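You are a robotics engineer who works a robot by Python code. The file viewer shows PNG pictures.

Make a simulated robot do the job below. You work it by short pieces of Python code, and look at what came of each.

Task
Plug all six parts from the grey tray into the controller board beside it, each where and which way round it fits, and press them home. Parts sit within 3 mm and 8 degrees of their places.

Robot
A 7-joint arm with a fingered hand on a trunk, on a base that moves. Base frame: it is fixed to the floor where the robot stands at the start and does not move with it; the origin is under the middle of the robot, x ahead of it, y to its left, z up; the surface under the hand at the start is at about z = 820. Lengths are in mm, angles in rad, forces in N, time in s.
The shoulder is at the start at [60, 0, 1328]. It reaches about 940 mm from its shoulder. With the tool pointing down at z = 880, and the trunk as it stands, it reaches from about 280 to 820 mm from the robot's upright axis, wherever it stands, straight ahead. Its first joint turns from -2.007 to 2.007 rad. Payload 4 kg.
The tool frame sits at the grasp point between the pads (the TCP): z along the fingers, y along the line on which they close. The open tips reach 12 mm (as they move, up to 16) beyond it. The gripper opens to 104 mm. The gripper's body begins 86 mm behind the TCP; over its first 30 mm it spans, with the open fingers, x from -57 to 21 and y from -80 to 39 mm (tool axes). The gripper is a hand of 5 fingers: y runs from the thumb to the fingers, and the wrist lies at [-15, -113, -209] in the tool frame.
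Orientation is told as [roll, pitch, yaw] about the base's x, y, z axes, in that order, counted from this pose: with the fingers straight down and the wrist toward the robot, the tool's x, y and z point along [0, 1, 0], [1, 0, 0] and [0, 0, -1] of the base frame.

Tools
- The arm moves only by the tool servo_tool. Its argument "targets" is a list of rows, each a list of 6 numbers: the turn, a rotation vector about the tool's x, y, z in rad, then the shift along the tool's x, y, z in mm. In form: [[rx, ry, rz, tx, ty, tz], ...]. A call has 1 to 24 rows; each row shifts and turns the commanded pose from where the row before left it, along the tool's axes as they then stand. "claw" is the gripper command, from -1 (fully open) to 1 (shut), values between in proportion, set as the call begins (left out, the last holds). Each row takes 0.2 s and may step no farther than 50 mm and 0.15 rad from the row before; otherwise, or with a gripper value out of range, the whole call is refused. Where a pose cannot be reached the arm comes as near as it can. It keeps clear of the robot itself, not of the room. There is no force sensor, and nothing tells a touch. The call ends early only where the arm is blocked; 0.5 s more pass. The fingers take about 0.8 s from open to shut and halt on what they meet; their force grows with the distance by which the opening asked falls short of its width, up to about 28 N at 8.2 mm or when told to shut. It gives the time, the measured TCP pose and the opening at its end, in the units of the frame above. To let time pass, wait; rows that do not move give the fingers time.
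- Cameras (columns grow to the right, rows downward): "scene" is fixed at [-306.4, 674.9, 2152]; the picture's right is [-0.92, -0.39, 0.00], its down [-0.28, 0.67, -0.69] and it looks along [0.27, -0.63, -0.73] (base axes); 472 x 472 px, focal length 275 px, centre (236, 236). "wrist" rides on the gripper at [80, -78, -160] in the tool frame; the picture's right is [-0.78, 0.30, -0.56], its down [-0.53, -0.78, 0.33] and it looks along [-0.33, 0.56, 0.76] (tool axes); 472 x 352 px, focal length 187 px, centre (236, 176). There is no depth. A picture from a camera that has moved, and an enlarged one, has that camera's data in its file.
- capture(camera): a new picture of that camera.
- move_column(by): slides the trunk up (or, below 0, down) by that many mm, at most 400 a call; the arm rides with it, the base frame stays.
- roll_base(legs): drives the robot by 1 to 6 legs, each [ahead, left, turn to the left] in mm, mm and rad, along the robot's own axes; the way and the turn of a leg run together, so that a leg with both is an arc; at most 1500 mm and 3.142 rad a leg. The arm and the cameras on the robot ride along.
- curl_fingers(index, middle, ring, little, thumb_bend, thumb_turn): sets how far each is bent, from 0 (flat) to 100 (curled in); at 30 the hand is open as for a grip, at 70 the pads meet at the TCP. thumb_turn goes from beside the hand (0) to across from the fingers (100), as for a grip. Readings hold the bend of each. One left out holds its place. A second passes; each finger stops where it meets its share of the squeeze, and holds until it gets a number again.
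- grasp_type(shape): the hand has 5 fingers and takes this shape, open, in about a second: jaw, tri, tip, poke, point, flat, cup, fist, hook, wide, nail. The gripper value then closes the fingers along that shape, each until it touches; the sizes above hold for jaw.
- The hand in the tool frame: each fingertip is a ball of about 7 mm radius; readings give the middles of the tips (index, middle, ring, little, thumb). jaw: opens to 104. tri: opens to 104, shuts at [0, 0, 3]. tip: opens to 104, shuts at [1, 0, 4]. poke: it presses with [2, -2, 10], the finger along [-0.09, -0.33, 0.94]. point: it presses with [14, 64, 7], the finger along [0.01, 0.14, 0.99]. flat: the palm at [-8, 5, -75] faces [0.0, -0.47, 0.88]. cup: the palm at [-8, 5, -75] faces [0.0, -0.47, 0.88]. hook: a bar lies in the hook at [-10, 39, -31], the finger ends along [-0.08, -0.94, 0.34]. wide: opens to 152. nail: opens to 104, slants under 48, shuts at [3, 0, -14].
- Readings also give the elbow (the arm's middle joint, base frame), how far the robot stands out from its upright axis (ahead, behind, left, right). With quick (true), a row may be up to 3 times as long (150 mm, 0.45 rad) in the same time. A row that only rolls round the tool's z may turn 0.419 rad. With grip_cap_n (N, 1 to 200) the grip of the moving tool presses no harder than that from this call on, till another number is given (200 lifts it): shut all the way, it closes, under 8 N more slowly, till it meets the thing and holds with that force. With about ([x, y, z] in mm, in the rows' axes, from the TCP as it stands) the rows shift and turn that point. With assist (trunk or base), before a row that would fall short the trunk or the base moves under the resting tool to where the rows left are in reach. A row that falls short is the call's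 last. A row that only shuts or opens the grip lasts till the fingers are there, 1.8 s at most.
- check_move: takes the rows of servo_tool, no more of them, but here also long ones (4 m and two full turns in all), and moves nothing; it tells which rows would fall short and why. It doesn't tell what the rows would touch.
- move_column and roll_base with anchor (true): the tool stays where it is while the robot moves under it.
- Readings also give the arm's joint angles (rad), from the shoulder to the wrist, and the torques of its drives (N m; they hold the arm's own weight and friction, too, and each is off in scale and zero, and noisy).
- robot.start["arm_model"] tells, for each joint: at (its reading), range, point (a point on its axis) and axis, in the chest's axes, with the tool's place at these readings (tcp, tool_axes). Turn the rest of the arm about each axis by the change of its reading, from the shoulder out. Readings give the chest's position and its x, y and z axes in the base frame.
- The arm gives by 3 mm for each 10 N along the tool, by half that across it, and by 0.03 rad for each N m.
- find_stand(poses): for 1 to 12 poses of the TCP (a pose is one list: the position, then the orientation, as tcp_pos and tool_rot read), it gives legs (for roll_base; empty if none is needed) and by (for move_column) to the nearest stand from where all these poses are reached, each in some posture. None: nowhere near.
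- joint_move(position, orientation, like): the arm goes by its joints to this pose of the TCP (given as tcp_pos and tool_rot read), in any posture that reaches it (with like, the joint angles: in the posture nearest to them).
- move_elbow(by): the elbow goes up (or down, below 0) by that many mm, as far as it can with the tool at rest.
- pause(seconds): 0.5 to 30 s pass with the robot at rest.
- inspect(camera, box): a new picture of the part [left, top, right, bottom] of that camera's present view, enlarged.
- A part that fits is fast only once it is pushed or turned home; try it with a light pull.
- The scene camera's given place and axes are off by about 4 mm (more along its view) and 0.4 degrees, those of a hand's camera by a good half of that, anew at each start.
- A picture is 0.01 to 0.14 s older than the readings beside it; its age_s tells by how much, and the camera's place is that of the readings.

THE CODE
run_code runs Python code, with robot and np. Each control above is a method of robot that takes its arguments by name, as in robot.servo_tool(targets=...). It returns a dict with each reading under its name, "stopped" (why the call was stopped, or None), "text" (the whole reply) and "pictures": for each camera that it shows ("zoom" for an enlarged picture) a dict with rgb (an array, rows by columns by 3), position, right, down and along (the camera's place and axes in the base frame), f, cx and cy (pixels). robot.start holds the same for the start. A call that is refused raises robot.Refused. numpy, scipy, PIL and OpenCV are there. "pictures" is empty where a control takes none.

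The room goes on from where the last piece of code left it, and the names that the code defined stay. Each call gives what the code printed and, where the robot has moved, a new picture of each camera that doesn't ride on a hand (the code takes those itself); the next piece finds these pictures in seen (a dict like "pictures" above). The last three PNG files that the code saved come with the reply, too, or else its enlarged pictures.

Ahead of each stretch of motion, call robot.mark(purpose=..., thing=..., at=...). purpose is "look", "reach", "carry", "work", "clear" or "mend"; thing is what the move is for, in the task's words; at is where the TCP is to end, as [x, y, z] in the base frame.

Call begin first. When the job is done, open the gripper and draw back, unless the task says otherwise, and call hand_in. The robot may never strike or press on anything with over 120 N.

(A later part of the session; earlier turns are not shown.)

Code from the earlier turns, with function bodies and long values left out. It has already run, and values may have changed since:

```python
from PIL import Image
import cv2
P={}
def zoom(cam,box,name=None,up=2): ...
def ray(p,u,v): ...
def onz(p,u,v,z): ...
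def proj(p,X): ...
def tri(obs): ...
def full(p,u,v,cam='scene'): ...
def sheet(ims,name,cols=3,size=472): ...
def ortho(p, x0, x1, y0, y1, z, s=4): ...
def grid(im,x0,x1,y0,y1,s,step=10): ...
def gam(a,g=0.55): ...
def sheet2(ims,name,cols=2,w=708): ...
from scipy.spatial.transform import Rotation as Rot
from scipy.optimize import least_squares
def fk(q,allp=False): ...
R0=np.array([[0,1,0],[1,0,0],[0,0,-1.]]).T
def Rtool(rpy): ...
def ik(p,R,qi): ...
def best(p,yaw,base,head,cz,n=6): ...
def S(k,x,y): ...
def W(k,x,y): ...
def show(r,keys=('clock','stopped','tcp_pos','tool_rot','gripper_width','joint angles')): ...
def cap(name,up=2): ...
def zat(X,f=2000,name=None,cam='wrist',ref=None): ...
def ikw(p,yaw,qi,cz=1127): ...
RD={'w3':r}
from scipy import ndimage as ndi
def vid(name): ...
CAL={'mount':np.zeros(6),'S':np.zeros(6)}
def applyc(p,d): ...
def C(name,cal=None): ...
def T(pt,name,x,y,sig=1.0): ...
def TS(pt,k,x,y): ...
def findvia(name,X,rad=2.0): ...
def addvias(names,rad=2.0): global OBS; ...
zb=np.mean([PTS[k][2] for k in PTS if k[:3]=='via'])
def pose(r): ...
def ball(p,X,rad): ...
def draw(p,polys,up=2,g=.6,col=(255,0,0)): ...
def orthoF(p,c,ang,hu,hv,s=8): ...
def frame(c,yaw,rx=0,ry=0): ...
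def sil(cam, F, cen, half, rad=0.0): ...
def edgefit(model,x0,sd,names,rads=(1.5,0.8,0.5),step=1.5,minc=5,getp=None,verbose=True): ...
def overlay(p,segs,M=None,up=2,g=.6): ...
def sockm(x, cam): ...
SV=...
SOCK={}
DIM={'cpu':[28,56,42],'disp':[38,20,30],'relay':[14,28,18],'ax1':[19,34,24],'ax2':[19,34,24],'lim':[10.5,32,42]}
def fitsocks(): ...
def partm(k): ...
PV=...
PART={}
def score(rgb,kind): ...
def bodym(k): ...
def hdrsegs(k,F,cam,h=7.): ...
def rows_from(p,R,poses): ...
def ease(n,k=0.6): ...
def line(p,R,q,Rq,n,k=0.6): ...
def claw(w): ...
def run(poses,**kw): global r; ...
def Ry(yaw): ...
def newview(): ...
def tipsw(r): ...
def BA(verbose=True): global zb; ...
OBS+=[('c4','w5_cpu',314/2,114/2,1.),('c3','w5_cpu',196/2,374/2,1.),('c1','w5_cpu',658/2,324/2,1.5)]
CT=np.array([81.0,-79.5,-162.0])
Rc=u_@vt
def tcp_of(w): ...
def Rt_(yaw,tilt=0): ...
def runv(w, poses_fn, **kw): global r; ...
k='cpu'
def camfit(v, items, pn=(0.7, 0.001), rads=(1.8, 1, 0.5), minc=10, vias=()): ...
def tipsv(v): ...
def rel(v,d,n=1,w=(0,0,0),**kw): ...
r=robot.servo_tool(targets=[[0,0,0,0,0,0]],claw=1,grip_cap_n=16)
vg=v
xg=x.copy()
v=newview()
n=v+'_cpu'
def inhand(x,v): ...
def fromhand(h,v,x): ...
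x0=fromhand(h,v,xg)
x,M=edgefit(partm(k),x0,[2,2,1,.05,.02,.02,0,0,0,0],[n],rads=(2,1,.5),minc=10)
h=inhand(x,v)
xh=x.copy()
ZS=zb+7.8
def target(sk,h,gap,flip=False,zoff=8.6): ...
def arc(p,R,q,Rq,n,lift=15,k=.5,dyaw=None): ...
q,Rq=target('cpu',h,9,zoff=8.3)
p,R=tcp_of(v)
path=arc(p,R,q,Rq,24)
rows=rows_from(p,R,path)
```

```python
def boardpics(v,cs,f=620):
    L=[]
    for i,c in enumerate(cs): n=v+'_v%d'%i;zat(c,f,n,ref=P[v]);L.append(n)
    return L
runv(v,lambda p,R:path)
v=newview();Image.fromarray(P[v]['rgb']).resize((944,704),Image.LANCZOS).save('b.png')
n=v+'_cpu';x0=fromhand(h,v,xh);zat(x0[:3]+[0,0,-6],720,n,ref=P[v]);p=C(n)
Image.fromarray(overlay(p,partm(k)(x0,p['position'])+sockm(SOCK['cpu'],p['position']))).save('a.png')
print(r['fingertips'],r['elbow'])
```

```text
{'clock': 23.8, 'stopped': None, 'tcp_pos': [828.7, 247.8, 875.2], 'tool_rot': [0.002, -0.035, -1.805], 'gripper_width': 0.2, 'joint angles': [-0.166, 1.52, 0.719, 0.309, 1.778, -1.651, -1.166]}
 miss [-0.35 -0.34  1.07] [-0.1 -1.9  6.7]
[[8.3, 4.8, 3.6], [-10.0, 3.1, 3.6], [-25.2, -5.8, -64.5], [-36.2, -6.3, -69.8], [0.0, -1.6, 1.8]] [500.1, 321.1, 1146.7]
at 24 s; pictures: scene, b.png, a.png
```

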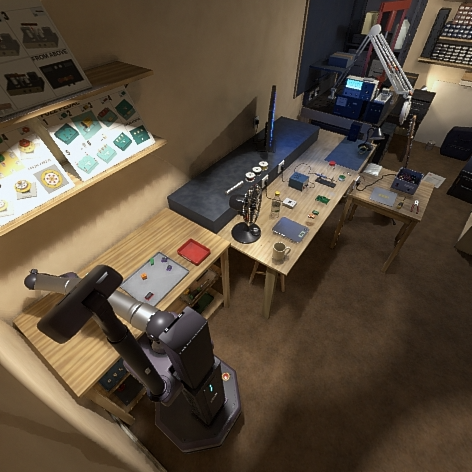

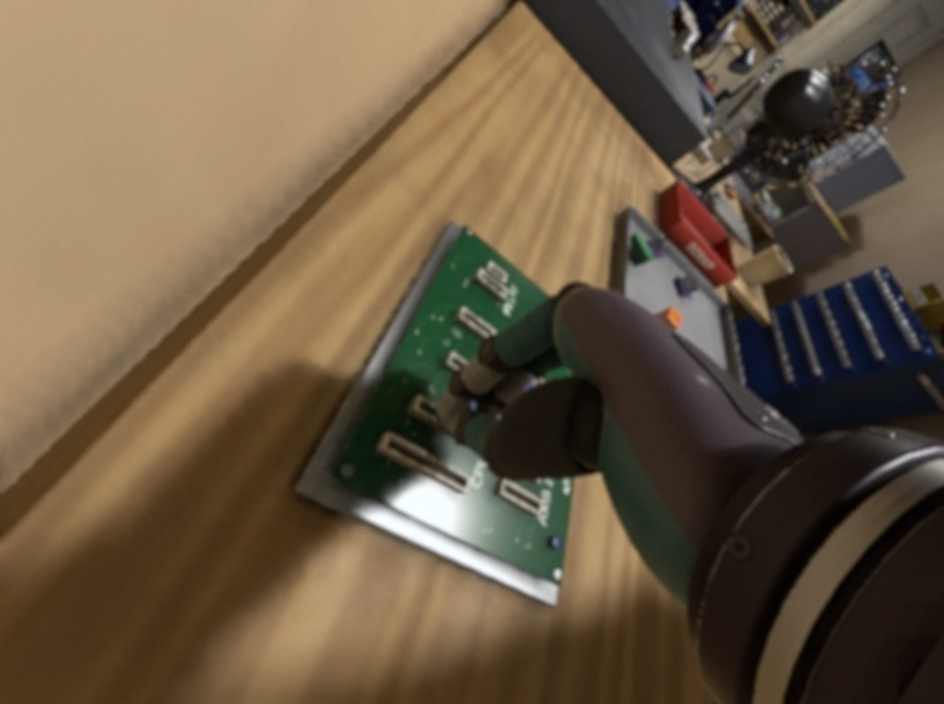

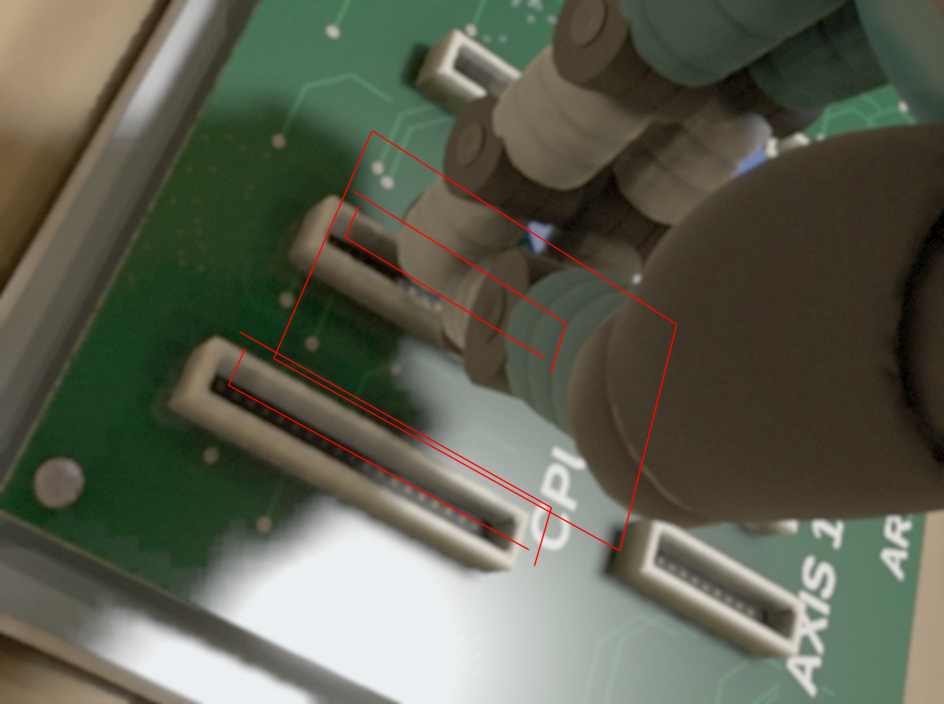

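```python
z=zoom('scene',[60,235,160,335],'s_f1')
z=zoom('wrist',[200,150,320,240],'w9_f')
print(onz(C(n),270,118,845),onz(C(n),375,80,845))
```

```text
[804.31644549 223.92304377 845.        ] [758.32332493 194.84236325 845.        ]
at 24 s; pictures: s_f1.png, w9_f.png
```

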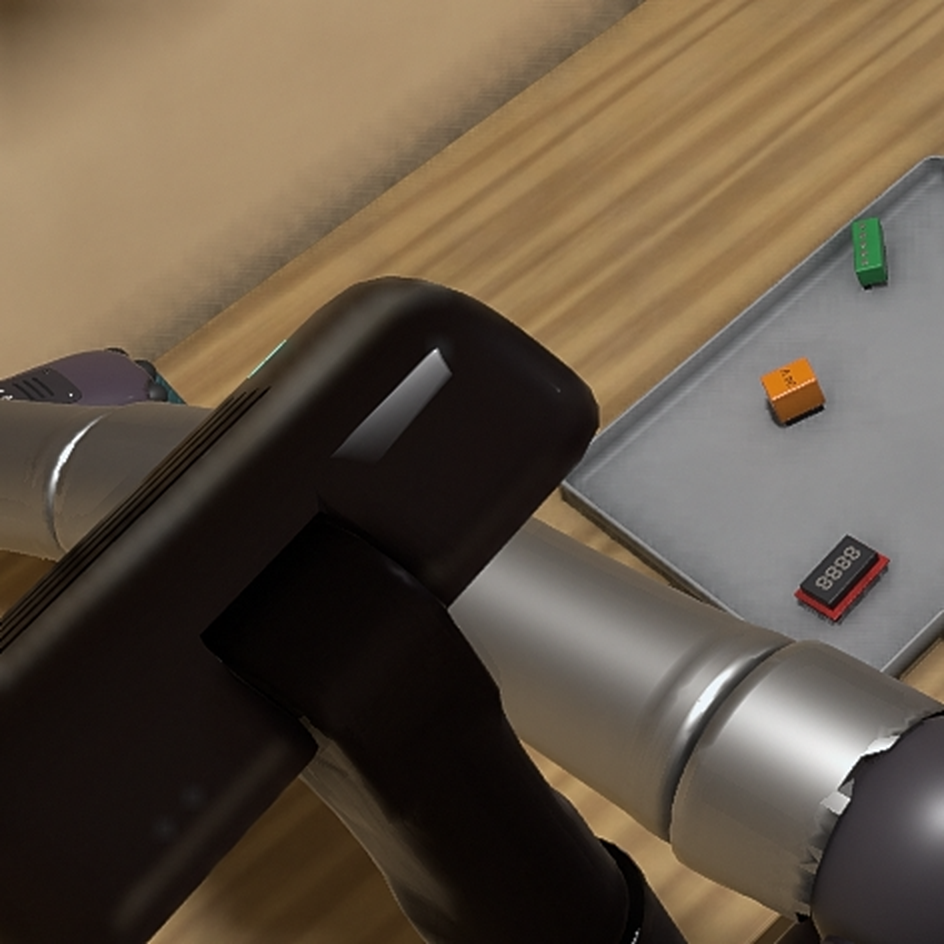

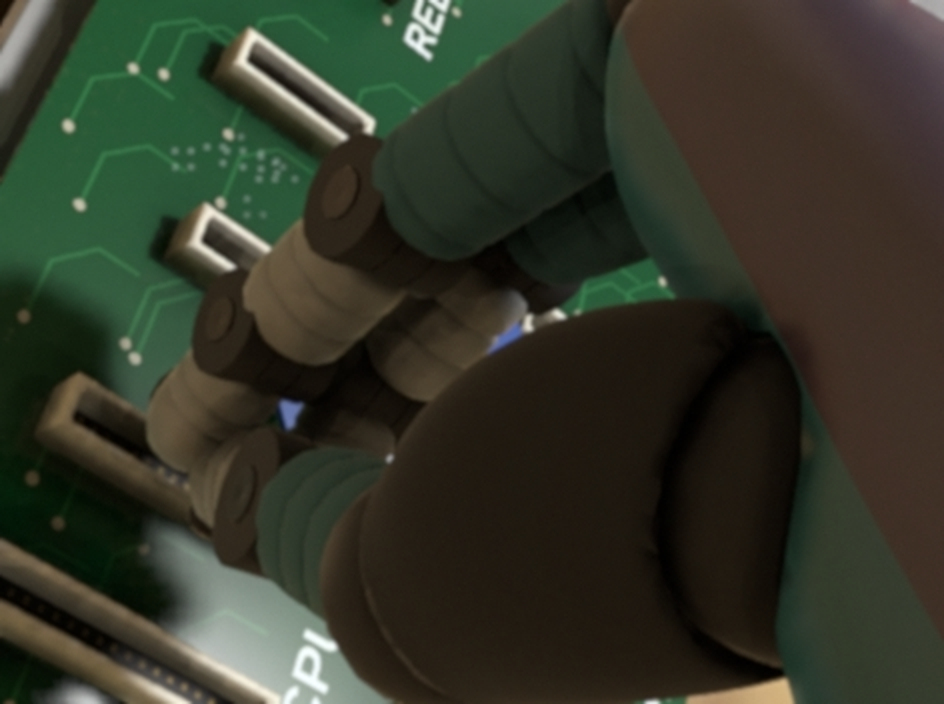

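```python
L9=boardpics(v,[[845,255,840],[805,130,840],[745,285,840]])
camfit(v,[(L9[0],sockm,SOCK['cpu'])],pn=(2,.003),rads=(3,2,1,.5),vias=L9)
robot.mark(purpose='mend',thing='CPU module',at=[775,205,915])
runv(v,lambda p,R:[(p+(np.array([775,205,915.])-p)*[s**1.5,s**1.5,s**.7],R) for s in ease(5)],claw=claw(70))
v=newview();Image.fromarray(P[v]['rgb']).resize((944,704),Image.LANCZOS).save('b.png')
n=v+'_cpu';zat([778,212,848],720,n,ref=P[v]);Image.fromarray(draw(P[n],[],g=.8)).save('a.png')
```

```text
w9 cam [ 2.78 -0.31  0.89] [1.  0.4 0.1] n 97 vias 17 med 0.5 tcp [825.1  246.47 875.11]
{'clock': 25.4, 'stopped': None, 'tcp_pos': [778.8, 205.3, 916.2], 'tool_rot': [0.004, -0.035, -1.805], 'gripper_width': 70.5, 'joint angles': [0.079, 1.262, 0.747, 0.845, 1.798, -1.595, -0.988]}
 miss [3.8 0.3 1.2] [ 0.5 -0.6  0.9]
at 25 s; pictures: scene, b.png, a.png
```

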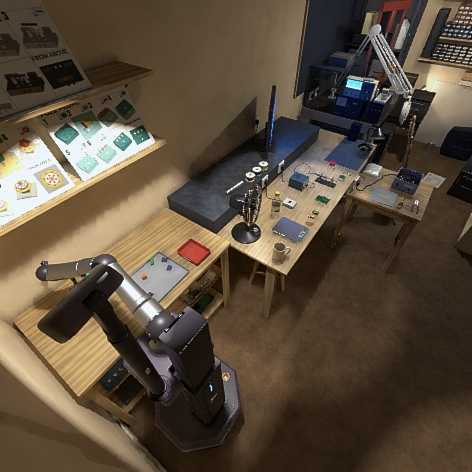

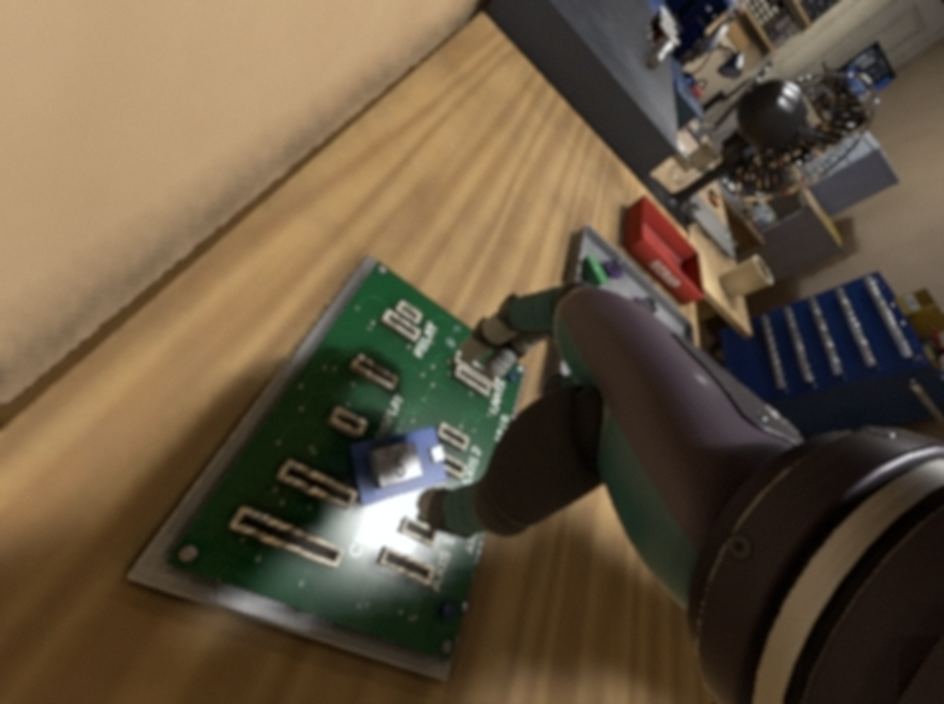

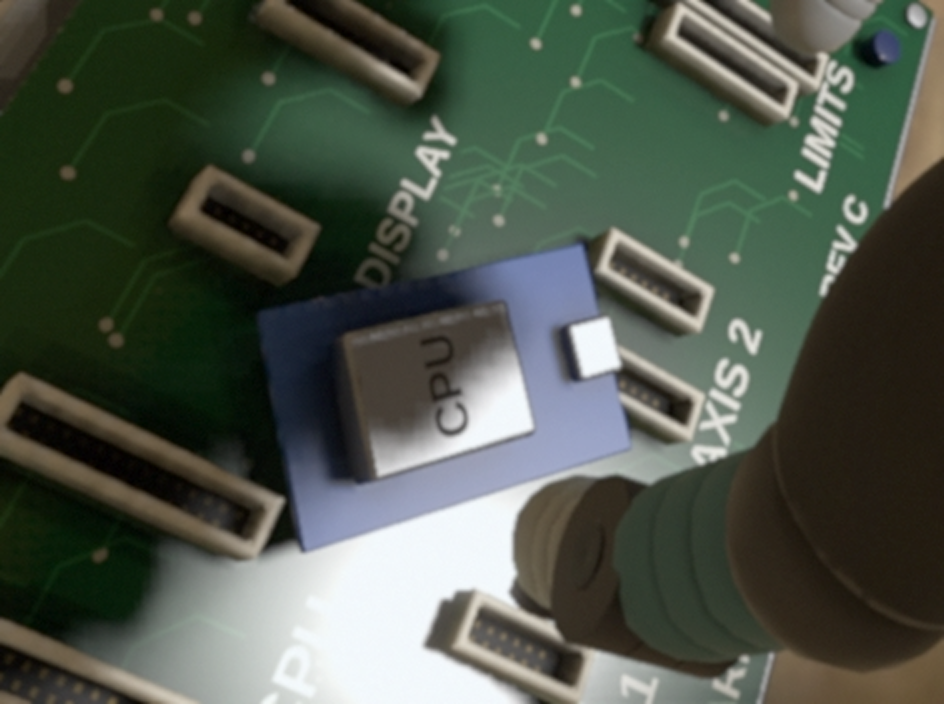

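```python
L10=boardpics(v,[[845,255,840],[805,130,840],[735,285,840],[715,150,840]])
CAL[v]=CAL['w9'].copy()
def camfit2(v,items,d0,**kw):
    # start from a known offset d0
    m=CAL['mount'].copy();CAL['mount']=m+d0
    try: camfit(v,items,**kw)
    finally: CAL['mount']=m
    CAL[v]=CAL[v]+d0
camfit2(v,[],CAL['w9'].copy(),pn=(2,.003),rads=(2,1.2,.8),vias=L10+[n])
p=C(n);cs=[onz(p,a/2,b/2,849.0) for a,b in[(257,312),(583,243),(630,448),(304,551)]];print(np.round(cs,1))
c=np.mean(cs,0);d=cs[0]+cs[3]-cs[1]-cs[2]
x0=PART['cpu'].copy();x0[:3]=c;x0[3]=np.arctan2(d[1],d[0])
x,M=edgefit(partm(k),x0,[3,3,5,.1,.2,.2,0,0,0,0],[n],rads=(2,1.5,1,.5),minc=6);xd=x.copy()
Image.fromarray(overlay(p,partm(k)(x,p['position']),M[n])).save('a.png')
def toolpt(name,u,v_,xx):
    q=P[name];d=Rc@[(u-q['cx'])/q['f'],(v_-q['cy'])/q['f'],1];return (CT+d*(xx-CT[0])/d[0]).round(1)
print('thumb IP disc',[toolpt('w7_cpu',400/2,478/2,xx) for xx in(9,11)],'tip',RD['w7']['fingertips'][4])
print('index DIP disc',[toolpt('w7_cpu',457/2,42/2,xx) for xx in(16,18)],'tip',RD['w7']['fingertips'][0])
z=zoom('scene',[55,240,115,300],'s_f2')
```

```text
w10 cam [ 0.27 -0.21  0.23] [-0.9 -0.9  0.5] n 0 vias 54 med 0.34 tcp [773.93 204.21 914.79]
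[[811.2 213.  849. ]
 [757.4 188.1 849. ]
 [742.9 220.9 849. ]
 [795.8 245.1 849. ]]
n 114 med 0.076 x [777.192, 217.037, 849.58, 0.429, 0.015, 0.046, 57.804, 35.802, 0.303, 0.0]
thumb IP disc [array([  9. , -27.1, -16.5]), array([ 11. , -28.5, -20.6])] tip [0.0, -16.4, 2.9]
index DIP disc [array([16. , 25.3, -6.8]), array([ 18. ,  22.1, -11.6])] tip [9.4, 15.2, 3.8]
at 25 s; pictures: a.png, s_f2.png
```

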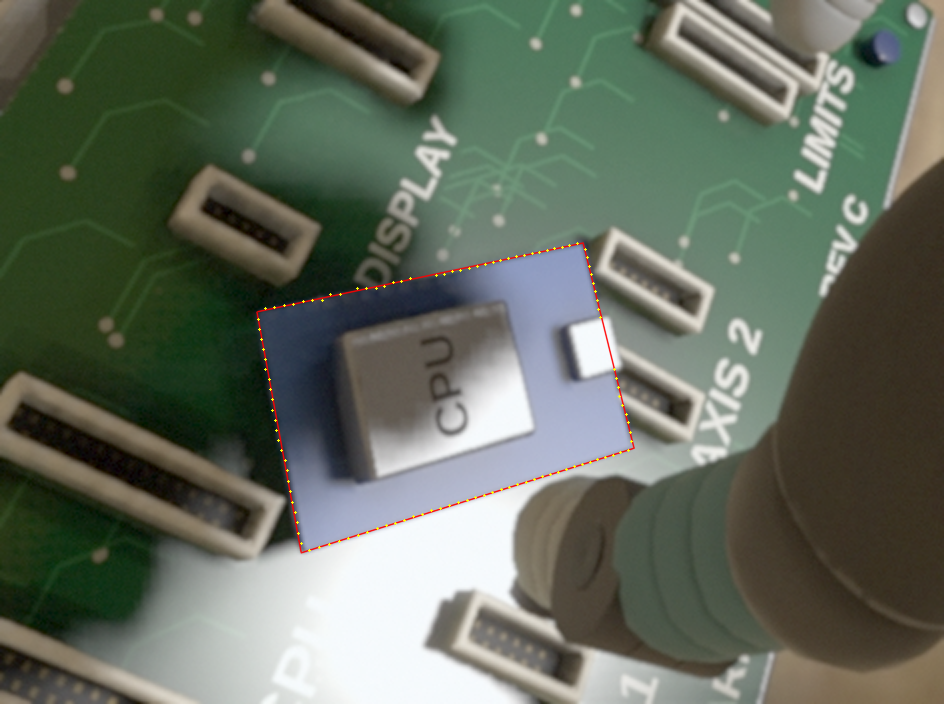

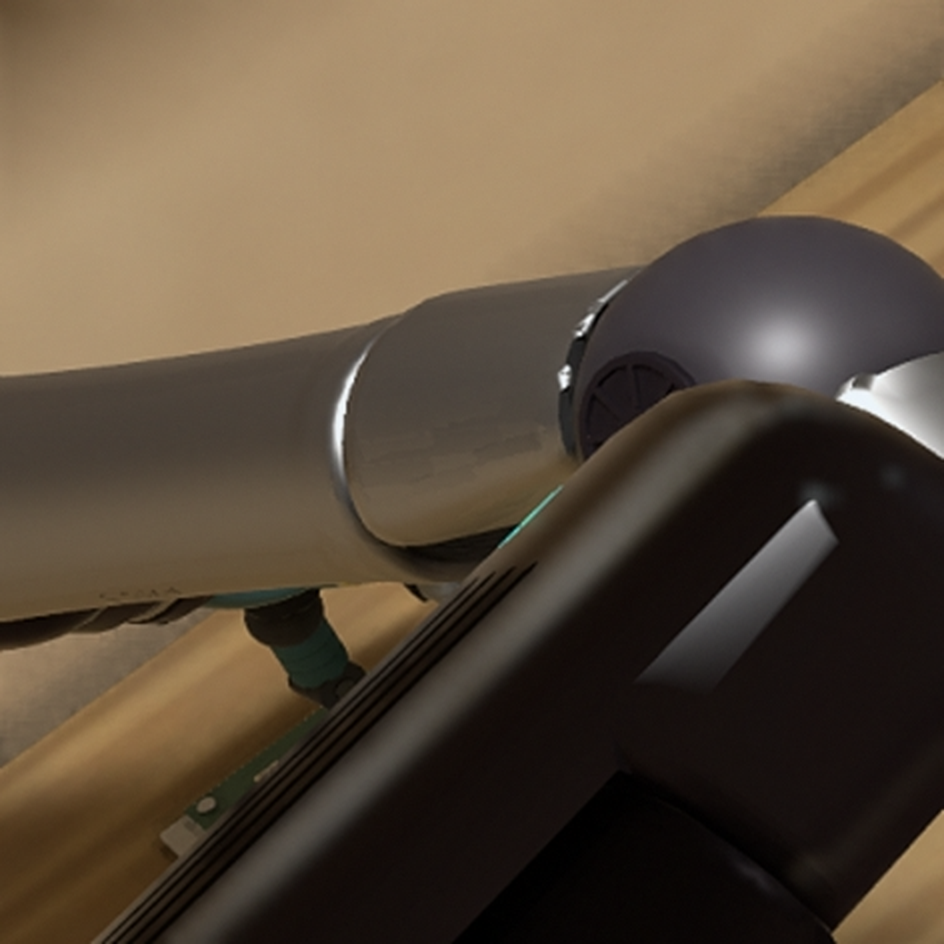

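```python
def crop(im,x0,y0,w,h,s): return cv2.resize(im[y0:y0+h,x0:x0+w],None,fx=s,fy=s,interpolation=cv2.INTER_CUBIC)
def rect(F,cx,hx,hy,z):
    o,R=F;return o+np.array([[cx+hx,hy,z],[cx-hx,hy,z],[cx-hx,-hy,z],[cx+hx,-hy,z],[cx+hx,hy,z]])@R.T
ims=[]
for w,xx in [('w6',PART['cpu']),('w7',xg)]:
    p=C(w+'_cpu');F=frame(xx[:3],xx[3],xx[4],xx[5])
    a=draw(p,[proj(p,rect(F,5.2,13.4,11,9.2))]+[ball(p,tipsv(w)[j],7) for j in(0,1,4)],up=4)
    b=draw(p,[],up=4)
    ims+=[a[200:1100,560:1400],b[200:1100,560:1400]]
sheet2(ims,'a.png',2,700)
```

```text
at 25 s; pictures: a.png
```

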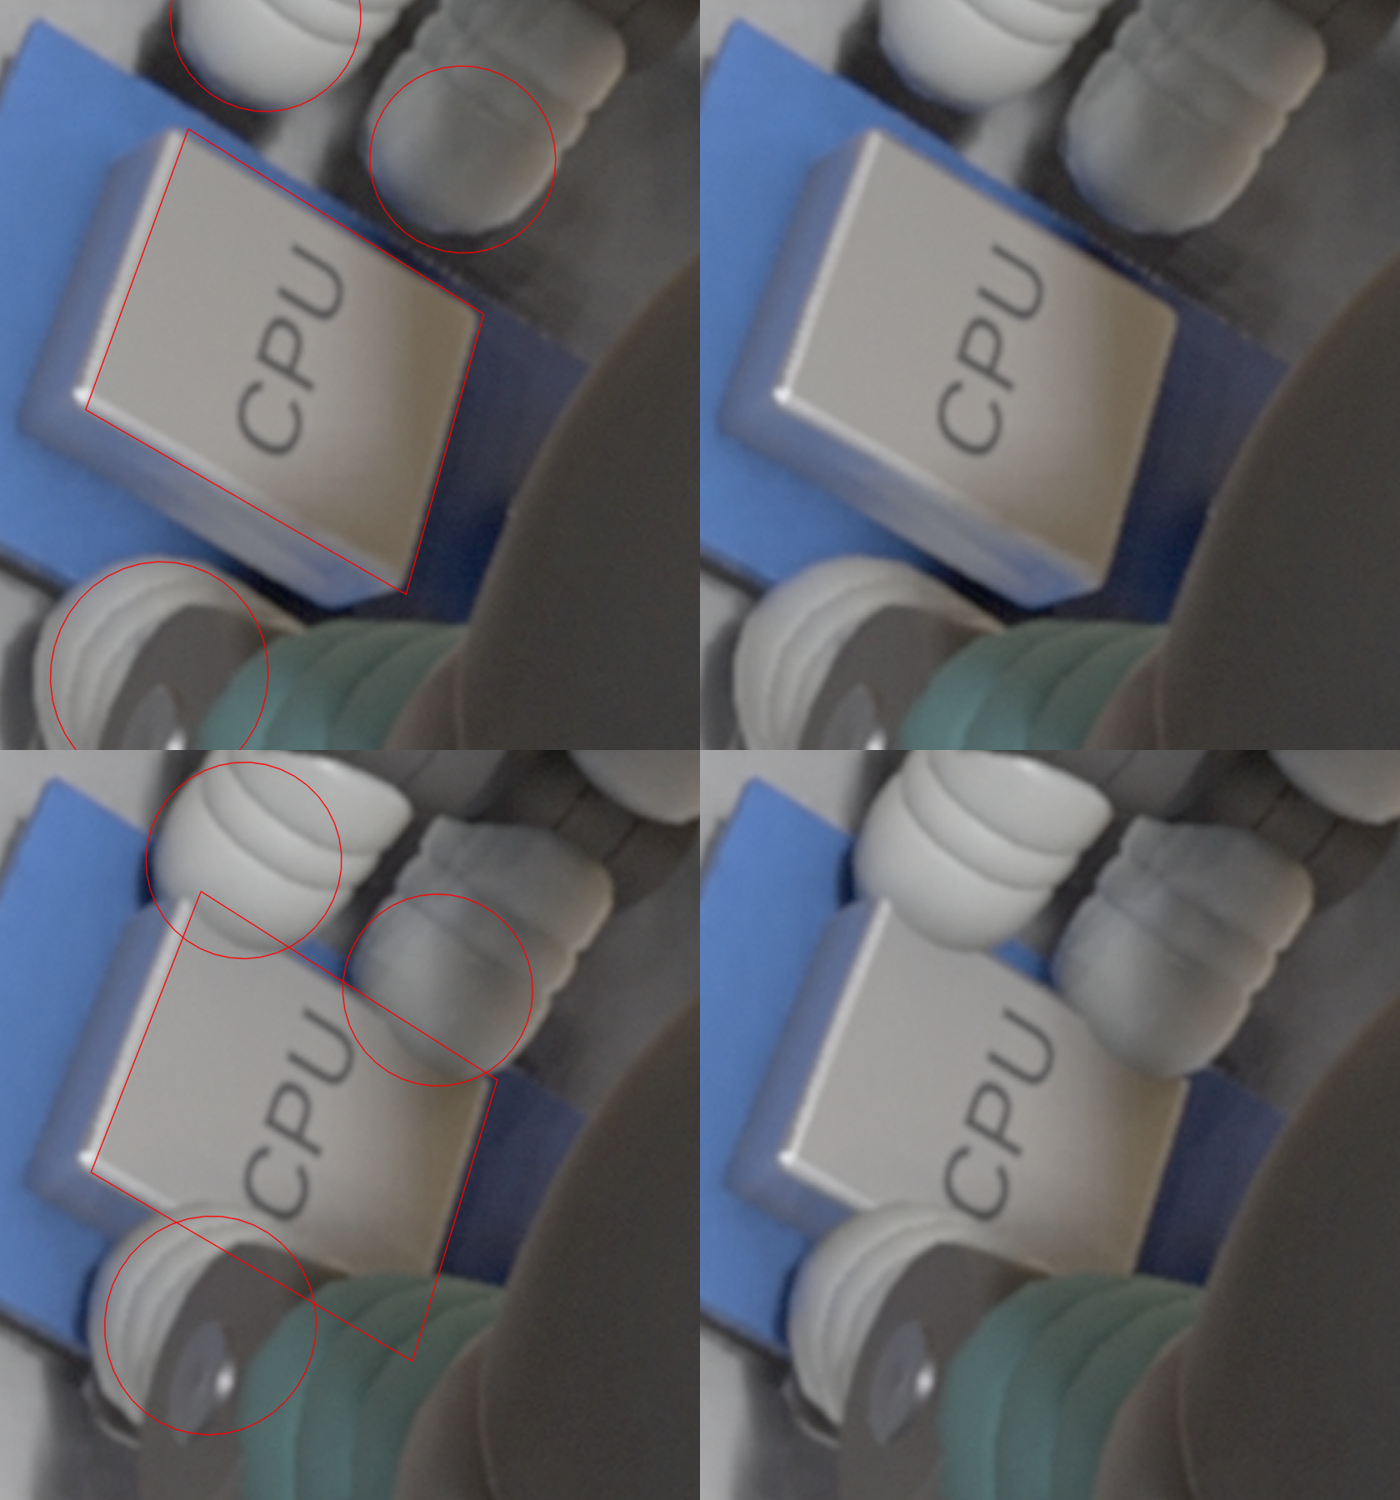

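```python
xd_old=xd.copy()
addvias(L9+L10+['w10_cpu'],1.0);print()
OBS+=[('c4','w6_cpu',302/2,109/2,1.),('c3','w6_cpu',190/2,377/2,1.)]
BA()
for w in ['w0','w3','w4','w5','w6','w9','w10']:
    p0_,R_=pose(RD[w]);c=C(w);print(w,(R_.T@(c['position']-p0_)).round(2),(R_.T@(P[w]['position']-p0_)).round(2),(R_.T@c['along']).round(4),(R_.T@c['right']).round(4))
```

```text
w9_v0 4; w9_v1 11; w9_v2 2; w10_v0 7; w10_v1 18; w10_v2 3; w10_v3 13; w10_cpu 13; 
mount [ 0.79  1.05 -0.34] [ 3.9 -1.  -0.1] sd [1.24 0.85 1.61]
S [ 0.93  2.56 -3.49] [-2.  -0.3  8.8] sd [1.95 2.04 2.52]
w0 [ 0.08 -0.41 -0.14] [0.6 0.2 0.1] sd [0.58 0.55 0.53]
w10 [ 0.42 -0.21 -0.11] [0.  0.  0.1] sd [0.47 0.48 0.41]
w2 [-0.28  0.11 -0.15] [-0.7 -0.2 -0.2] sd [0.45 0.41 0.39]
w3 [ 0.59  0.56 -0.07] [-0.1  0.1 -0.2] sd [0.43 0.44 0.37]
w4 [-0.63 -0.54  0.19] [ 0.8 -0.2 -0.1] sd [0.4  0.39 0.39]
w5 [-0.13  0.64  0.56] [-0.4 -0.1  0.1] sd [0.41 0.42 0.64]
w6 [-0.12  0.05  0.02] [-0. -0.  0.] sd [0.41 0.41 0.66]
w9 [ 0.15 -0.1  -0.33] [-0.1  0.2  0.3] sd [0.5  0.51 0.43]
c1 [603.52  97.13 833.18] c2 [581.39  69.21 832.82] c3 [536.13 104.97 832.75] c4 [557.66 132.8  834.05] dFL [459.42 149.56 833.06] dNL [427.93 154.36 833.19] dNR [421.19 109.1  832.8 ] dFR [452.71 104.35 832.37] l5 [569.4  -85.61 847.63] l1 [551.14 -61.8  847.74] a1 [510.08 -98.13 833.25] a2 [ 478.69 -114.74  832.53] a3 [ 491.3  -138.48  832.94] a4 [ 522.64 -121.72  833.1 ] b1 [457.23 -92.09 832.84] b2 [449.51 -57.06 832.53] b3 [423.35 -62.99 832.66] b4 [431.29 -98.08 832.57] 
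rms 0.29 via z 838.96
w0 [  80.08  -79.39 -161.17] [  80.94  -78.88 -160.54] [-0.3324  0.5581  0.7603] [-0.7763  0.2959 -0.5566]
w3 [  80.78  -79.42 -160.73] [  82.57  -78.34 -160.19] [-0.3322  0.5594  0.7594] [-0.776   0.2955 -0.5572]
w4 [  81.89  -78.88 -161.62] [  82.23  -78.45 -161.59] [-0.3321  0.5594  0.7595] [-0.7761  0.2956 -0.5571]
w5 [  81.01  -78.72 -162.37] [  82.5   -77.72 -162.73] [-0.3309  0.5587  0.7605] [-0.7759  0.2976 -0.5562]
w6 [  79.32  -80.37 -159.91] [  80.32  -79.53 -159.67] [-0.3304  0.5596  0.76  ] [-0.7768  0.2962 -0.5558]
w9 [  79.57  -78.57 -161.07] [  80.58  -77.73 -160.36] [-0.3316  0.5583  0.7605] [-0.7774  0.295  -0.5555]
w10 [  78.33  -78.31 -159.84] [  79.56  -77.76 -159.1 ] [-0.3322  0.5577  0.7607] [-0.7765  0.296  -0.5562]
at 25 s; pictures: none, as the robot has not moved
```

```python
CT=np.array([80.1,-79.1,-160.9])
Rc=np.mean([pose(RD[w])[1].T@np.stack([C(w)['right'],C(w)['down'],C(w)['along']],1) for w in['w0','w3','w4','w5','w6','w9','w10']],0);u_,_,vt=np.linalg.svd(Rc);Rc=u_@vt
SV['cpu']+=['w9_v0','w10_v0'];SV['disp']+=['w10_v1','w10_cpu'];SV['relay']+=['w9_v1','w10_v1'];SV['lim']+=['w10_cpu'];SV['ax2']+=['w10_cpu'];SV['ax1']+=['w10_v2']
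ZS=zb+7.8
for k in SOCK:
    x=SOCK[k];SOCK[k],_=edgefit(sockm,[x[0]+1.5,x[1]+.2,ZS,x[3]]+DIM[k]+[9.0,1.7],[3,3,.3,.03,0,0,0,0,0],SV[k],rads=(1.2,0.8,0.5),minc=10)
for k in PART:
    x=PART[k].copy();x[:3]+=[1,0,-1.45];big=k in('relay','lim')
    PART[k],M=edgefit(partm(k),x,[2,2,1,.05,0,0,1,1,1 if big else 0,.3 if big else 0],PV[k],rads=(1.2,.8,.5),minc=10)
k='cpu';x0=xd_old.copy();x0[:3]+=[1.4,.2,-1.5];x0[6:]=PART[k][6:]
xd,M=edgefit(partm(k),x0,[3,3,2,.1,.2,.2,0,0,0,0],['w10_cpu'],rads=(1.5,1,.5),minc=6)
print(tcp_of('w10')[0],r['tcp_pos'],r['joint torques'])
```

```text
n 523 med 0.042 x [826.723, 252.002, 846.724, -0.247, 28.0, 56.0, 42.0, 9.0, 1.7]
n 370 med 0.043 x [812.125, 181.386, 846.872, -0.245, 38.0, 20.0, 30.0, 9.0, 1.7]
n 427 med 0.042 x [795.142, 113.51, 846.965, -0.245, 14.0, 28.0, 18.0, 9.0, 1.7]
n 401 med 0.041 x [760.501, 263.434, 846.718, -0.246, 19.0, 34.0, 24.0, 9.0, 1.7]
n 421 med 0.042 x [744.777, 200.335, 846.873, -0.245, 19.0, 34.0, 24.0, 9.0, 1.7]
n 520 med 0.08 x [729.017, 137.275, 846.885, -0.243, 10.5, 32.0, 42.0, 9.0, 1.7]
n 604 med 0.073 x [569.803, 101.081, 832.848, 2.473, 0.0, 0.0, 57.967, 35.902, 0.303, 0.0]
n 334 med 0.039 x [440.282, 129.254, 832.907, 2.993, 0.0, 0.0, 32.077, 46.184, 0.129, 0.0]
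n 206 med 0.046 x [500.684, -118.205, 832.228, 0.482, 0.0, 0.0, 35.705, 26.951, 1.015, 0.0]
n 198 med 0.04 x [440.258, -77.518, 832.321, -1.35, 0.0, 0.0, 35.849, 26.851, 0.99, 0.0]
n 414 med 0.046 x [537.278, 35.507, 831.869, 0.956, 0.0, 0.0, 28.711, 20.859, 24.532, 1.21]
n 324 med 0.048 x [558.583, -74.913, 831.527, -0.916, 0.0, 0.0, 41.657, 16.635, 15.805, 1.13]
n 114 med 0.074 x [778.885, 217.595, 848.114, 0.429, 0.013, 0.047, 57.967, 35.902, 0.303, 0.0]
[776.85365805 205.14411928 915.08624301] [778.8, 205.3, 916.2] [1.91, -21.09, 4.31, -3.75, -0.64, -0.39, -0.04]
at 25 s; pictures: none, as the robot has not moved
```

```python
o,Rp=frame(xd[:3],xd[3],xd[4],xd[5]);Rg=Rp@Rt_(-np.pi/2,-.02)
G=o+Rp@[5.2,0,0.3+12.5]+Rg@[.3,.8,0]
robot.mark(purpose='mend',thing='CPU module',at=(G-[0,0,6]).tolist())
def approach(p,R,G,Rg,n,above=25,nd=3):
    # arrive over the goal turned and centred, then sink along the tool axis
    A=G-Rg[:,2]*above;w=Rot.from_matrix(Rg@R.T).as_rotvec();out=[]
    for i,s in enumerate(ease(n,.6)):
        out.append((p+(A-p)*np.array([s,s,(i+1)/n]),Rot.from_rotvec(w*s).as_matrix()@R))
    for i in range(nd):
        t=(i+1)/nd;out.append((A+(G-A)*(1-(1-t)**1.6),Rg))
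    return out
runv(v,lambda p,R:approach(p,R,G,Rg,7,18),claw=claw(29))
def look(k,x0,vias=None,sd=(2,2,2,.05,.03,.03,0,0,0,0),f=850,rads=(2,1,.5),g=.6,extra=None):
    global v,n
    v=newview();n=v+'_'+k;zat(x0[:3]+[0,0,3],f,n,ref=P[v])
    if vias is not None:
        camfit(v,[],pn=(.9,.001),rads=(1.8,1.2,.8),vias=boardpics(v,vias)+[n])
    x,M=edgefit(partm(k),x0,sd,[n],rads=rads,minc=6,verbose=False);p=C(n)
    print(v,'part',x[:6].round(3),'n',len(M[n]),'in hand',inhand(x,v)[0].round(2),'torq',r['joint torques'],'tips',np.array(r['fingertips'])[[0,1,4]].tolist())
    Image.fromarray(overlay(p,partm(k)(x,p['position'])+(extra(x,p) if extra else []),M[n],g=g)).save('a.png');return x
VB=[[845,255,840],[805,130,840],[735,285,840]]
x=look('cpu',xd,VB);print(G)
```

```text
{'clock': 28.0, 'stopped': None, 'tcp_pos': [786.5, 219.6, 860.3], 'tool_rot': [-0.049, -0.005, -1.144], 'gripper_width': 28.2, 'joint angles': [0.192, 1.23, 0.752, 1.157, 1.588, -1.175, -1.306]}
 miss [ 1.68  0.35 -0.35] [ 1.   3.  -2.9]
w11 cam [-1.3   1.1  -0.37] [0.2 1.8 1.3] n 0 vias 34 med 0.32 tcp [785.33 219.67 860.59]
w11 part [7.79268e+02 2.18886e+02 8.49664e+02 4.43000e-01 7.00000e-03 1.40000e-02] n 59 in hand [-5.29 -1.84 11.19] torq [0.99, -18.79, 5.14, -3.99, -0.77, -0.13, 0.08] tips [[8.2, 21.5, 4.9], [-8.7, 21.5, 3.9], [-0.1, -22.5, 3.5]]
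[784.82493328 219.25393506 860.64832838]
at 28 s; pictures: scene, a.png
```

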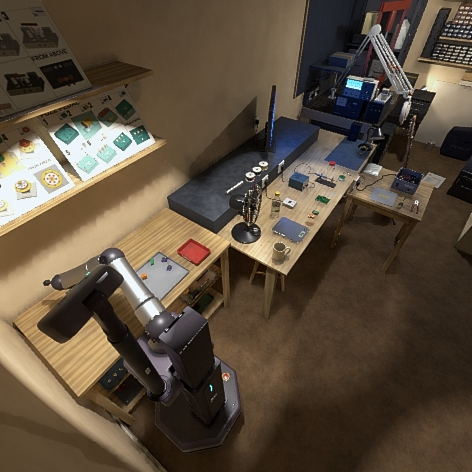

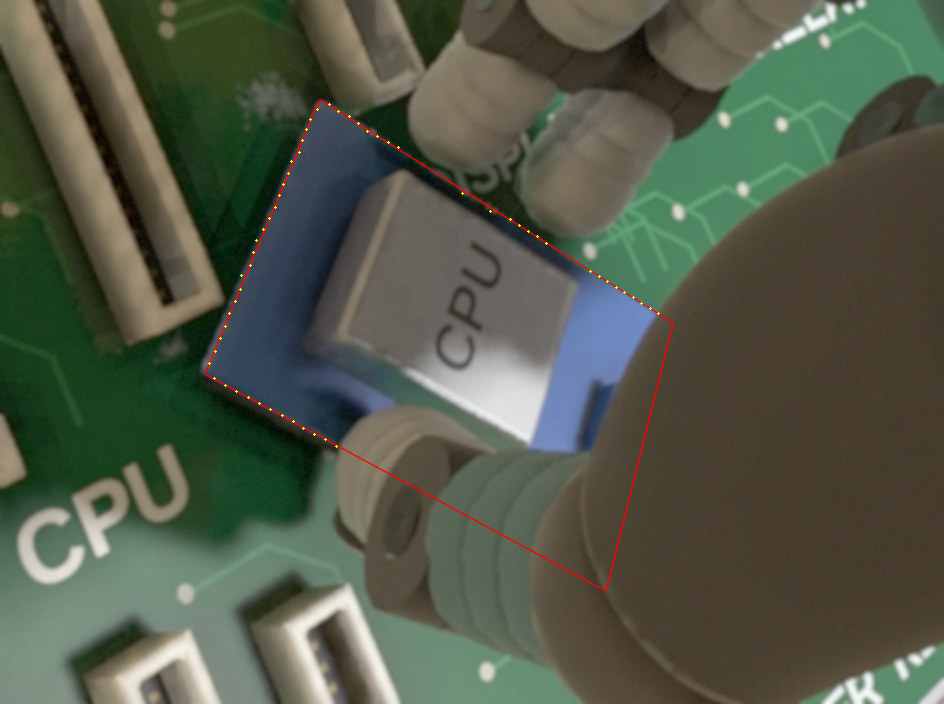

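```python
xd,M=edgefit(partm(k),xd,[3,3,2,.1,.2,.2,0,0,0,0],['w10_cpu','w11_cpu'],rads=(1.5,1,.5),minc=6)
print(inhand(xd,'w11')[0])
SD0=(2,2,.01,.05,.001,.001,0,0,0,0)
rel(v,tcp_of(v)[1]@[0,-.5,4.0],2)
x=look('cpu',xd,VB,SD0);print(inhand(xd,v)[0])
```

```text
n 170 med 0.078 x [778.62, 217.517, 847.441, 0.432, -0.004, 0.053, 57.967, 35.902, 0.303, 0.0]
[-6.33316096 -0.8673185  13.47413523]
{'clock': 28.8, 'stopped': None, 'tcp_pos': [787.3, 219.7, 857.0], 'tool_rot': [-0.049, -0.007, -1.144], 'gripper_width': 28.2, 'joint angles': [0.188, 1.236, 0.749, 1.154, 1.585, -1.171, -1.302]}
 miss [ 2.35 -0.33  0.41] [-2.1 -1.8  0.7]
w12 cam [-1.09 -0.09  0.33] [ 1.2  0.3 -0.3] n 0 vias 35 med 0.33 tcp [785.57 219.69 857.27]
w12 part [ 7.78731e+02  2.17567e+02  8.47441e+02  4.31000e-01 -4.00000e-03
  5.30000e-02] n 53 in hand [-6.61 -0.94 10.16] torq [1.55, -18.82, 4.98, -4.06, -0.66, -0.09, 0.06] tips [[8.2, 21.5, 4.9], [-8.7, 21.5, 3.9], [0.4, -22.8, 2.6]]
[-6.72836649 -0.93821183 10.16932647]
at 29 s; pictures: scene, a.png
```

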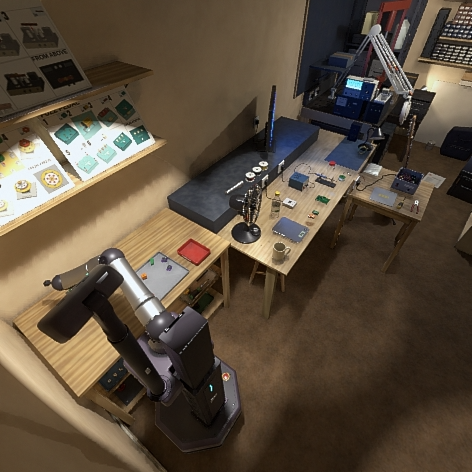

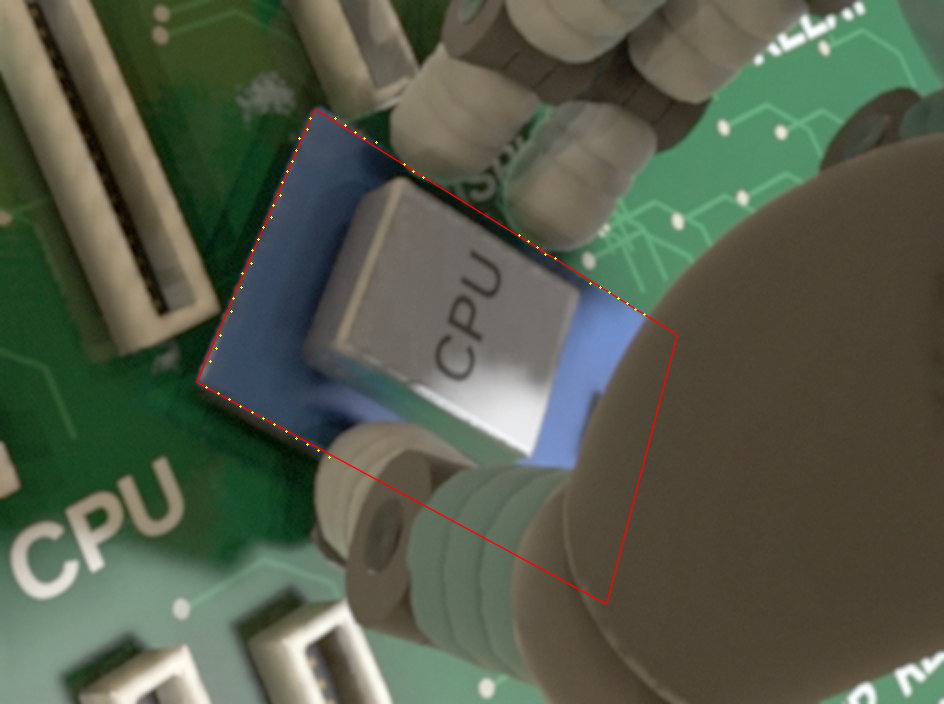

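```python
rel(v,tcp_of(v)[1]@[-1,-.3,3.5],2)
x=look('cpu',xd,VB,SD0);print(inhand(xd,v)[0])
```

```text
{'clock': 29.8, 'stopped': None, 'tcp_pos': [787.1, 218.6, 856.1], 'tool_rot': [-0.047, -0.007, -1.144], 'gripper_width': 30.9, 'joint angles': [0.192, 1.237, 0.747, 1.159, 1.581, -1.166, -1.295]}
 miss [ 2.72 -0.86  2.28] [-1.  -3.1  1. ]
w13 cam [ 0.55  0.41 -0.84] [ 0.4  0.8 -0. ] n 0 vias 33 med 0.31 tcp [784.61 218.99 855.42]
w13 part [ 7.78226e+02  2.17359e+02  8.47442e+02  4.35000e-01 -4.00000e-03
  5.30000e-02] n 49 in hand [-6.1  -1.19  8.27] torq [2.44, -16.18, 4.17, -3.05, -0.34, -0.26, -0.09] tips [[8.8, 21.7, 3.0], [-8.8, 21.7, 3.6], [0.4, -22.8, 2.6]]
[-5.67950061 -1.17550748  8.25231737]
at 30 s; pictures: scene, a.png
```

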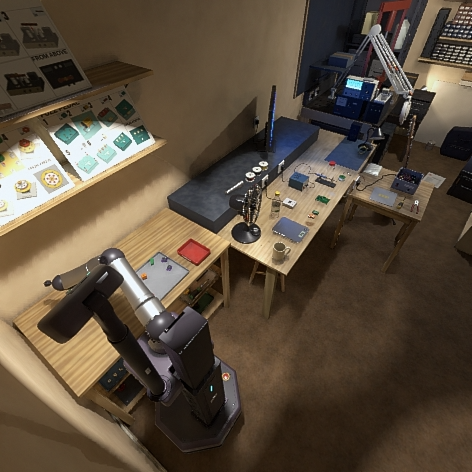

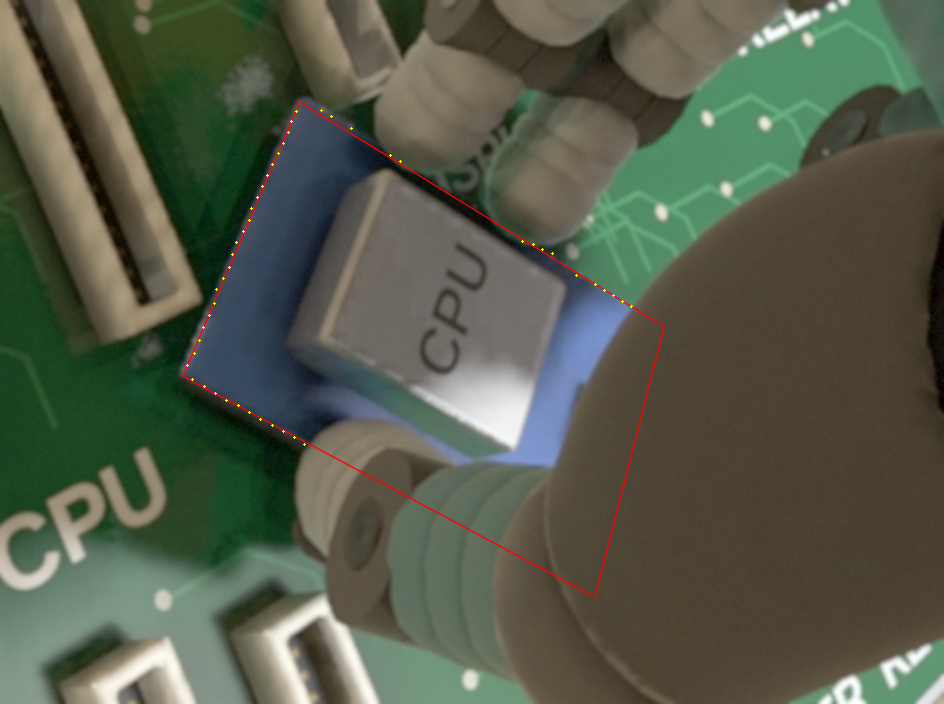

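```python
def reproj(name,ref):
    a,b=P[name],P[ref];s=a['f']/b['f']
    M_=np.array([[s,0,a['cx']-s*b['cx']+.5*s-.5],[0,s,a['cy']-s*b['cy']+.5*s-.5]])
    return cv2.warpAffine(a['rgb'],M_,(472,352),flags=cv2.INTER_CUBIC|cv2.WARP_INVERSE_MAP)
A_=P['w7_cpu']['rgb'];B_=reproj('w8_cpu','w7_cpu')
def gr(a):
    g=cv2.cvtColor(a,cv2.COLOR_RGB2GRAY).astype(np.float32);return g
def shift(A_,B_,x0,y0,x1,y1):
    a=gr(A_);b=gr(B_);a=ndi.gaussian_filter(a,1)-ndi.gaussian_filter(a,4);b=ndi.gaussian_filter(b,1)-ndi.gaussian_filter(b,4)
    s=least_squares(lambda d:(ndi.shift(b,(-d[1],-d[0]),order=3)[y0:y1,x0:x1]*d[2]-a[y0:y1,x0:x1]).ravel(),[0.1,0.1,1],diff_step=None,x_scale=1,jac='3-point');return s.x[:2].round(2)
for nm,b in {'text':(208,125,250,188),'can corner':(152,150,185,185),'index':(195,50,255,100),'index joint':(212,0,250,45),'middle':(255,75,320,130),'thumb':(180,200,225,262)}.items(): print(nm,shift(A_,B_,*b))
im=np.stack([gr(A_),gr(B_),gr(B_)],-1).astype(np.uint8)
Image.fromarray(cv2.resize(im,None,fx=2.5,fy=2.5,interpolation=cv2.INTER_CUBIC)).save('a.png')
print(RD['w7']['bend'],RD['w8']['bend'],RD['w9']['bend'],r['bend'])
```

```text
text [-0.29 -1.25]
can corner [ 0.08 -0.6 ]
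index [-0.44 -0.63]
index joint [-0.24 -0.27]
middle [-2.6  -1.43]
thumb [ 0.34 -1.03]
[64.0, 64.0, 99.0, 100.0, 63.0, 100.0] [64.0, 64.0, 100.0, 100.0, 63.0, 100.0] [70.0, 71.0, 100.0, 100.0, 70.0, 100.0] [59.0, 59.0, 95.0, 96.0, 58.0, 100.0]
at 30 s; pictures: a.png
```

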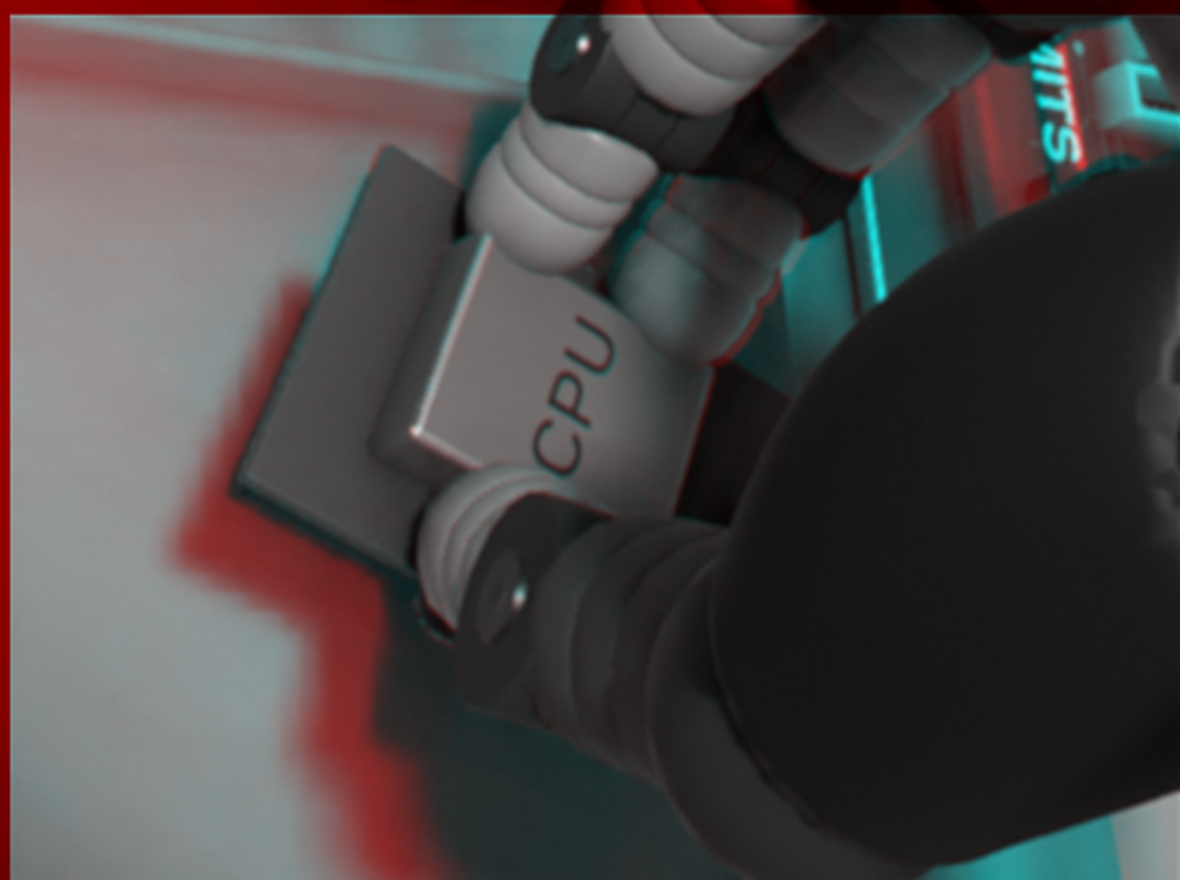

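```python
rel(v,tcp_of(v)[1]@[0,0,-3.6],1)
x=look('cpu',xd,VB,SD0)
```

```text
{'clock': 30.7, 'stopped': None, 'tcp_pos': [784.8, 219.2, 856.7], 'tool_rot': [-0.049, -0.005, -1.144], 'gripper_width': 27.3, 'joint angles': [0.194, 1.232, 0.749, 1.164, 1.583, -1.168, -1.297]}
 miss [ 0.04  0.12 -2.32] [-0.1  1.9  1.2]
w14 cam [ 0.31  0.38 -0.89] [0.8 0.4 0.2] n 0 vias 33 med 0.31 tcp [783.73 218.78 857.18]
w14 part [ 7.77872e+02  2.16888e+02  8.47441e+02  4.25000e-01 -4.00000e-03
  5.30000e-02] n 50 in hand [-5.64 -0.74 10.02] torq [2.28, -18.07, 4.36, -2.87, -0.45, -0.24, -0.01] tips [[8.0, 20.1, 4.0], [-8.0, 19.7, 3.1], [-0.6, -17.7, 2.1]]
at 31 s; pictures: scene, a.png
```

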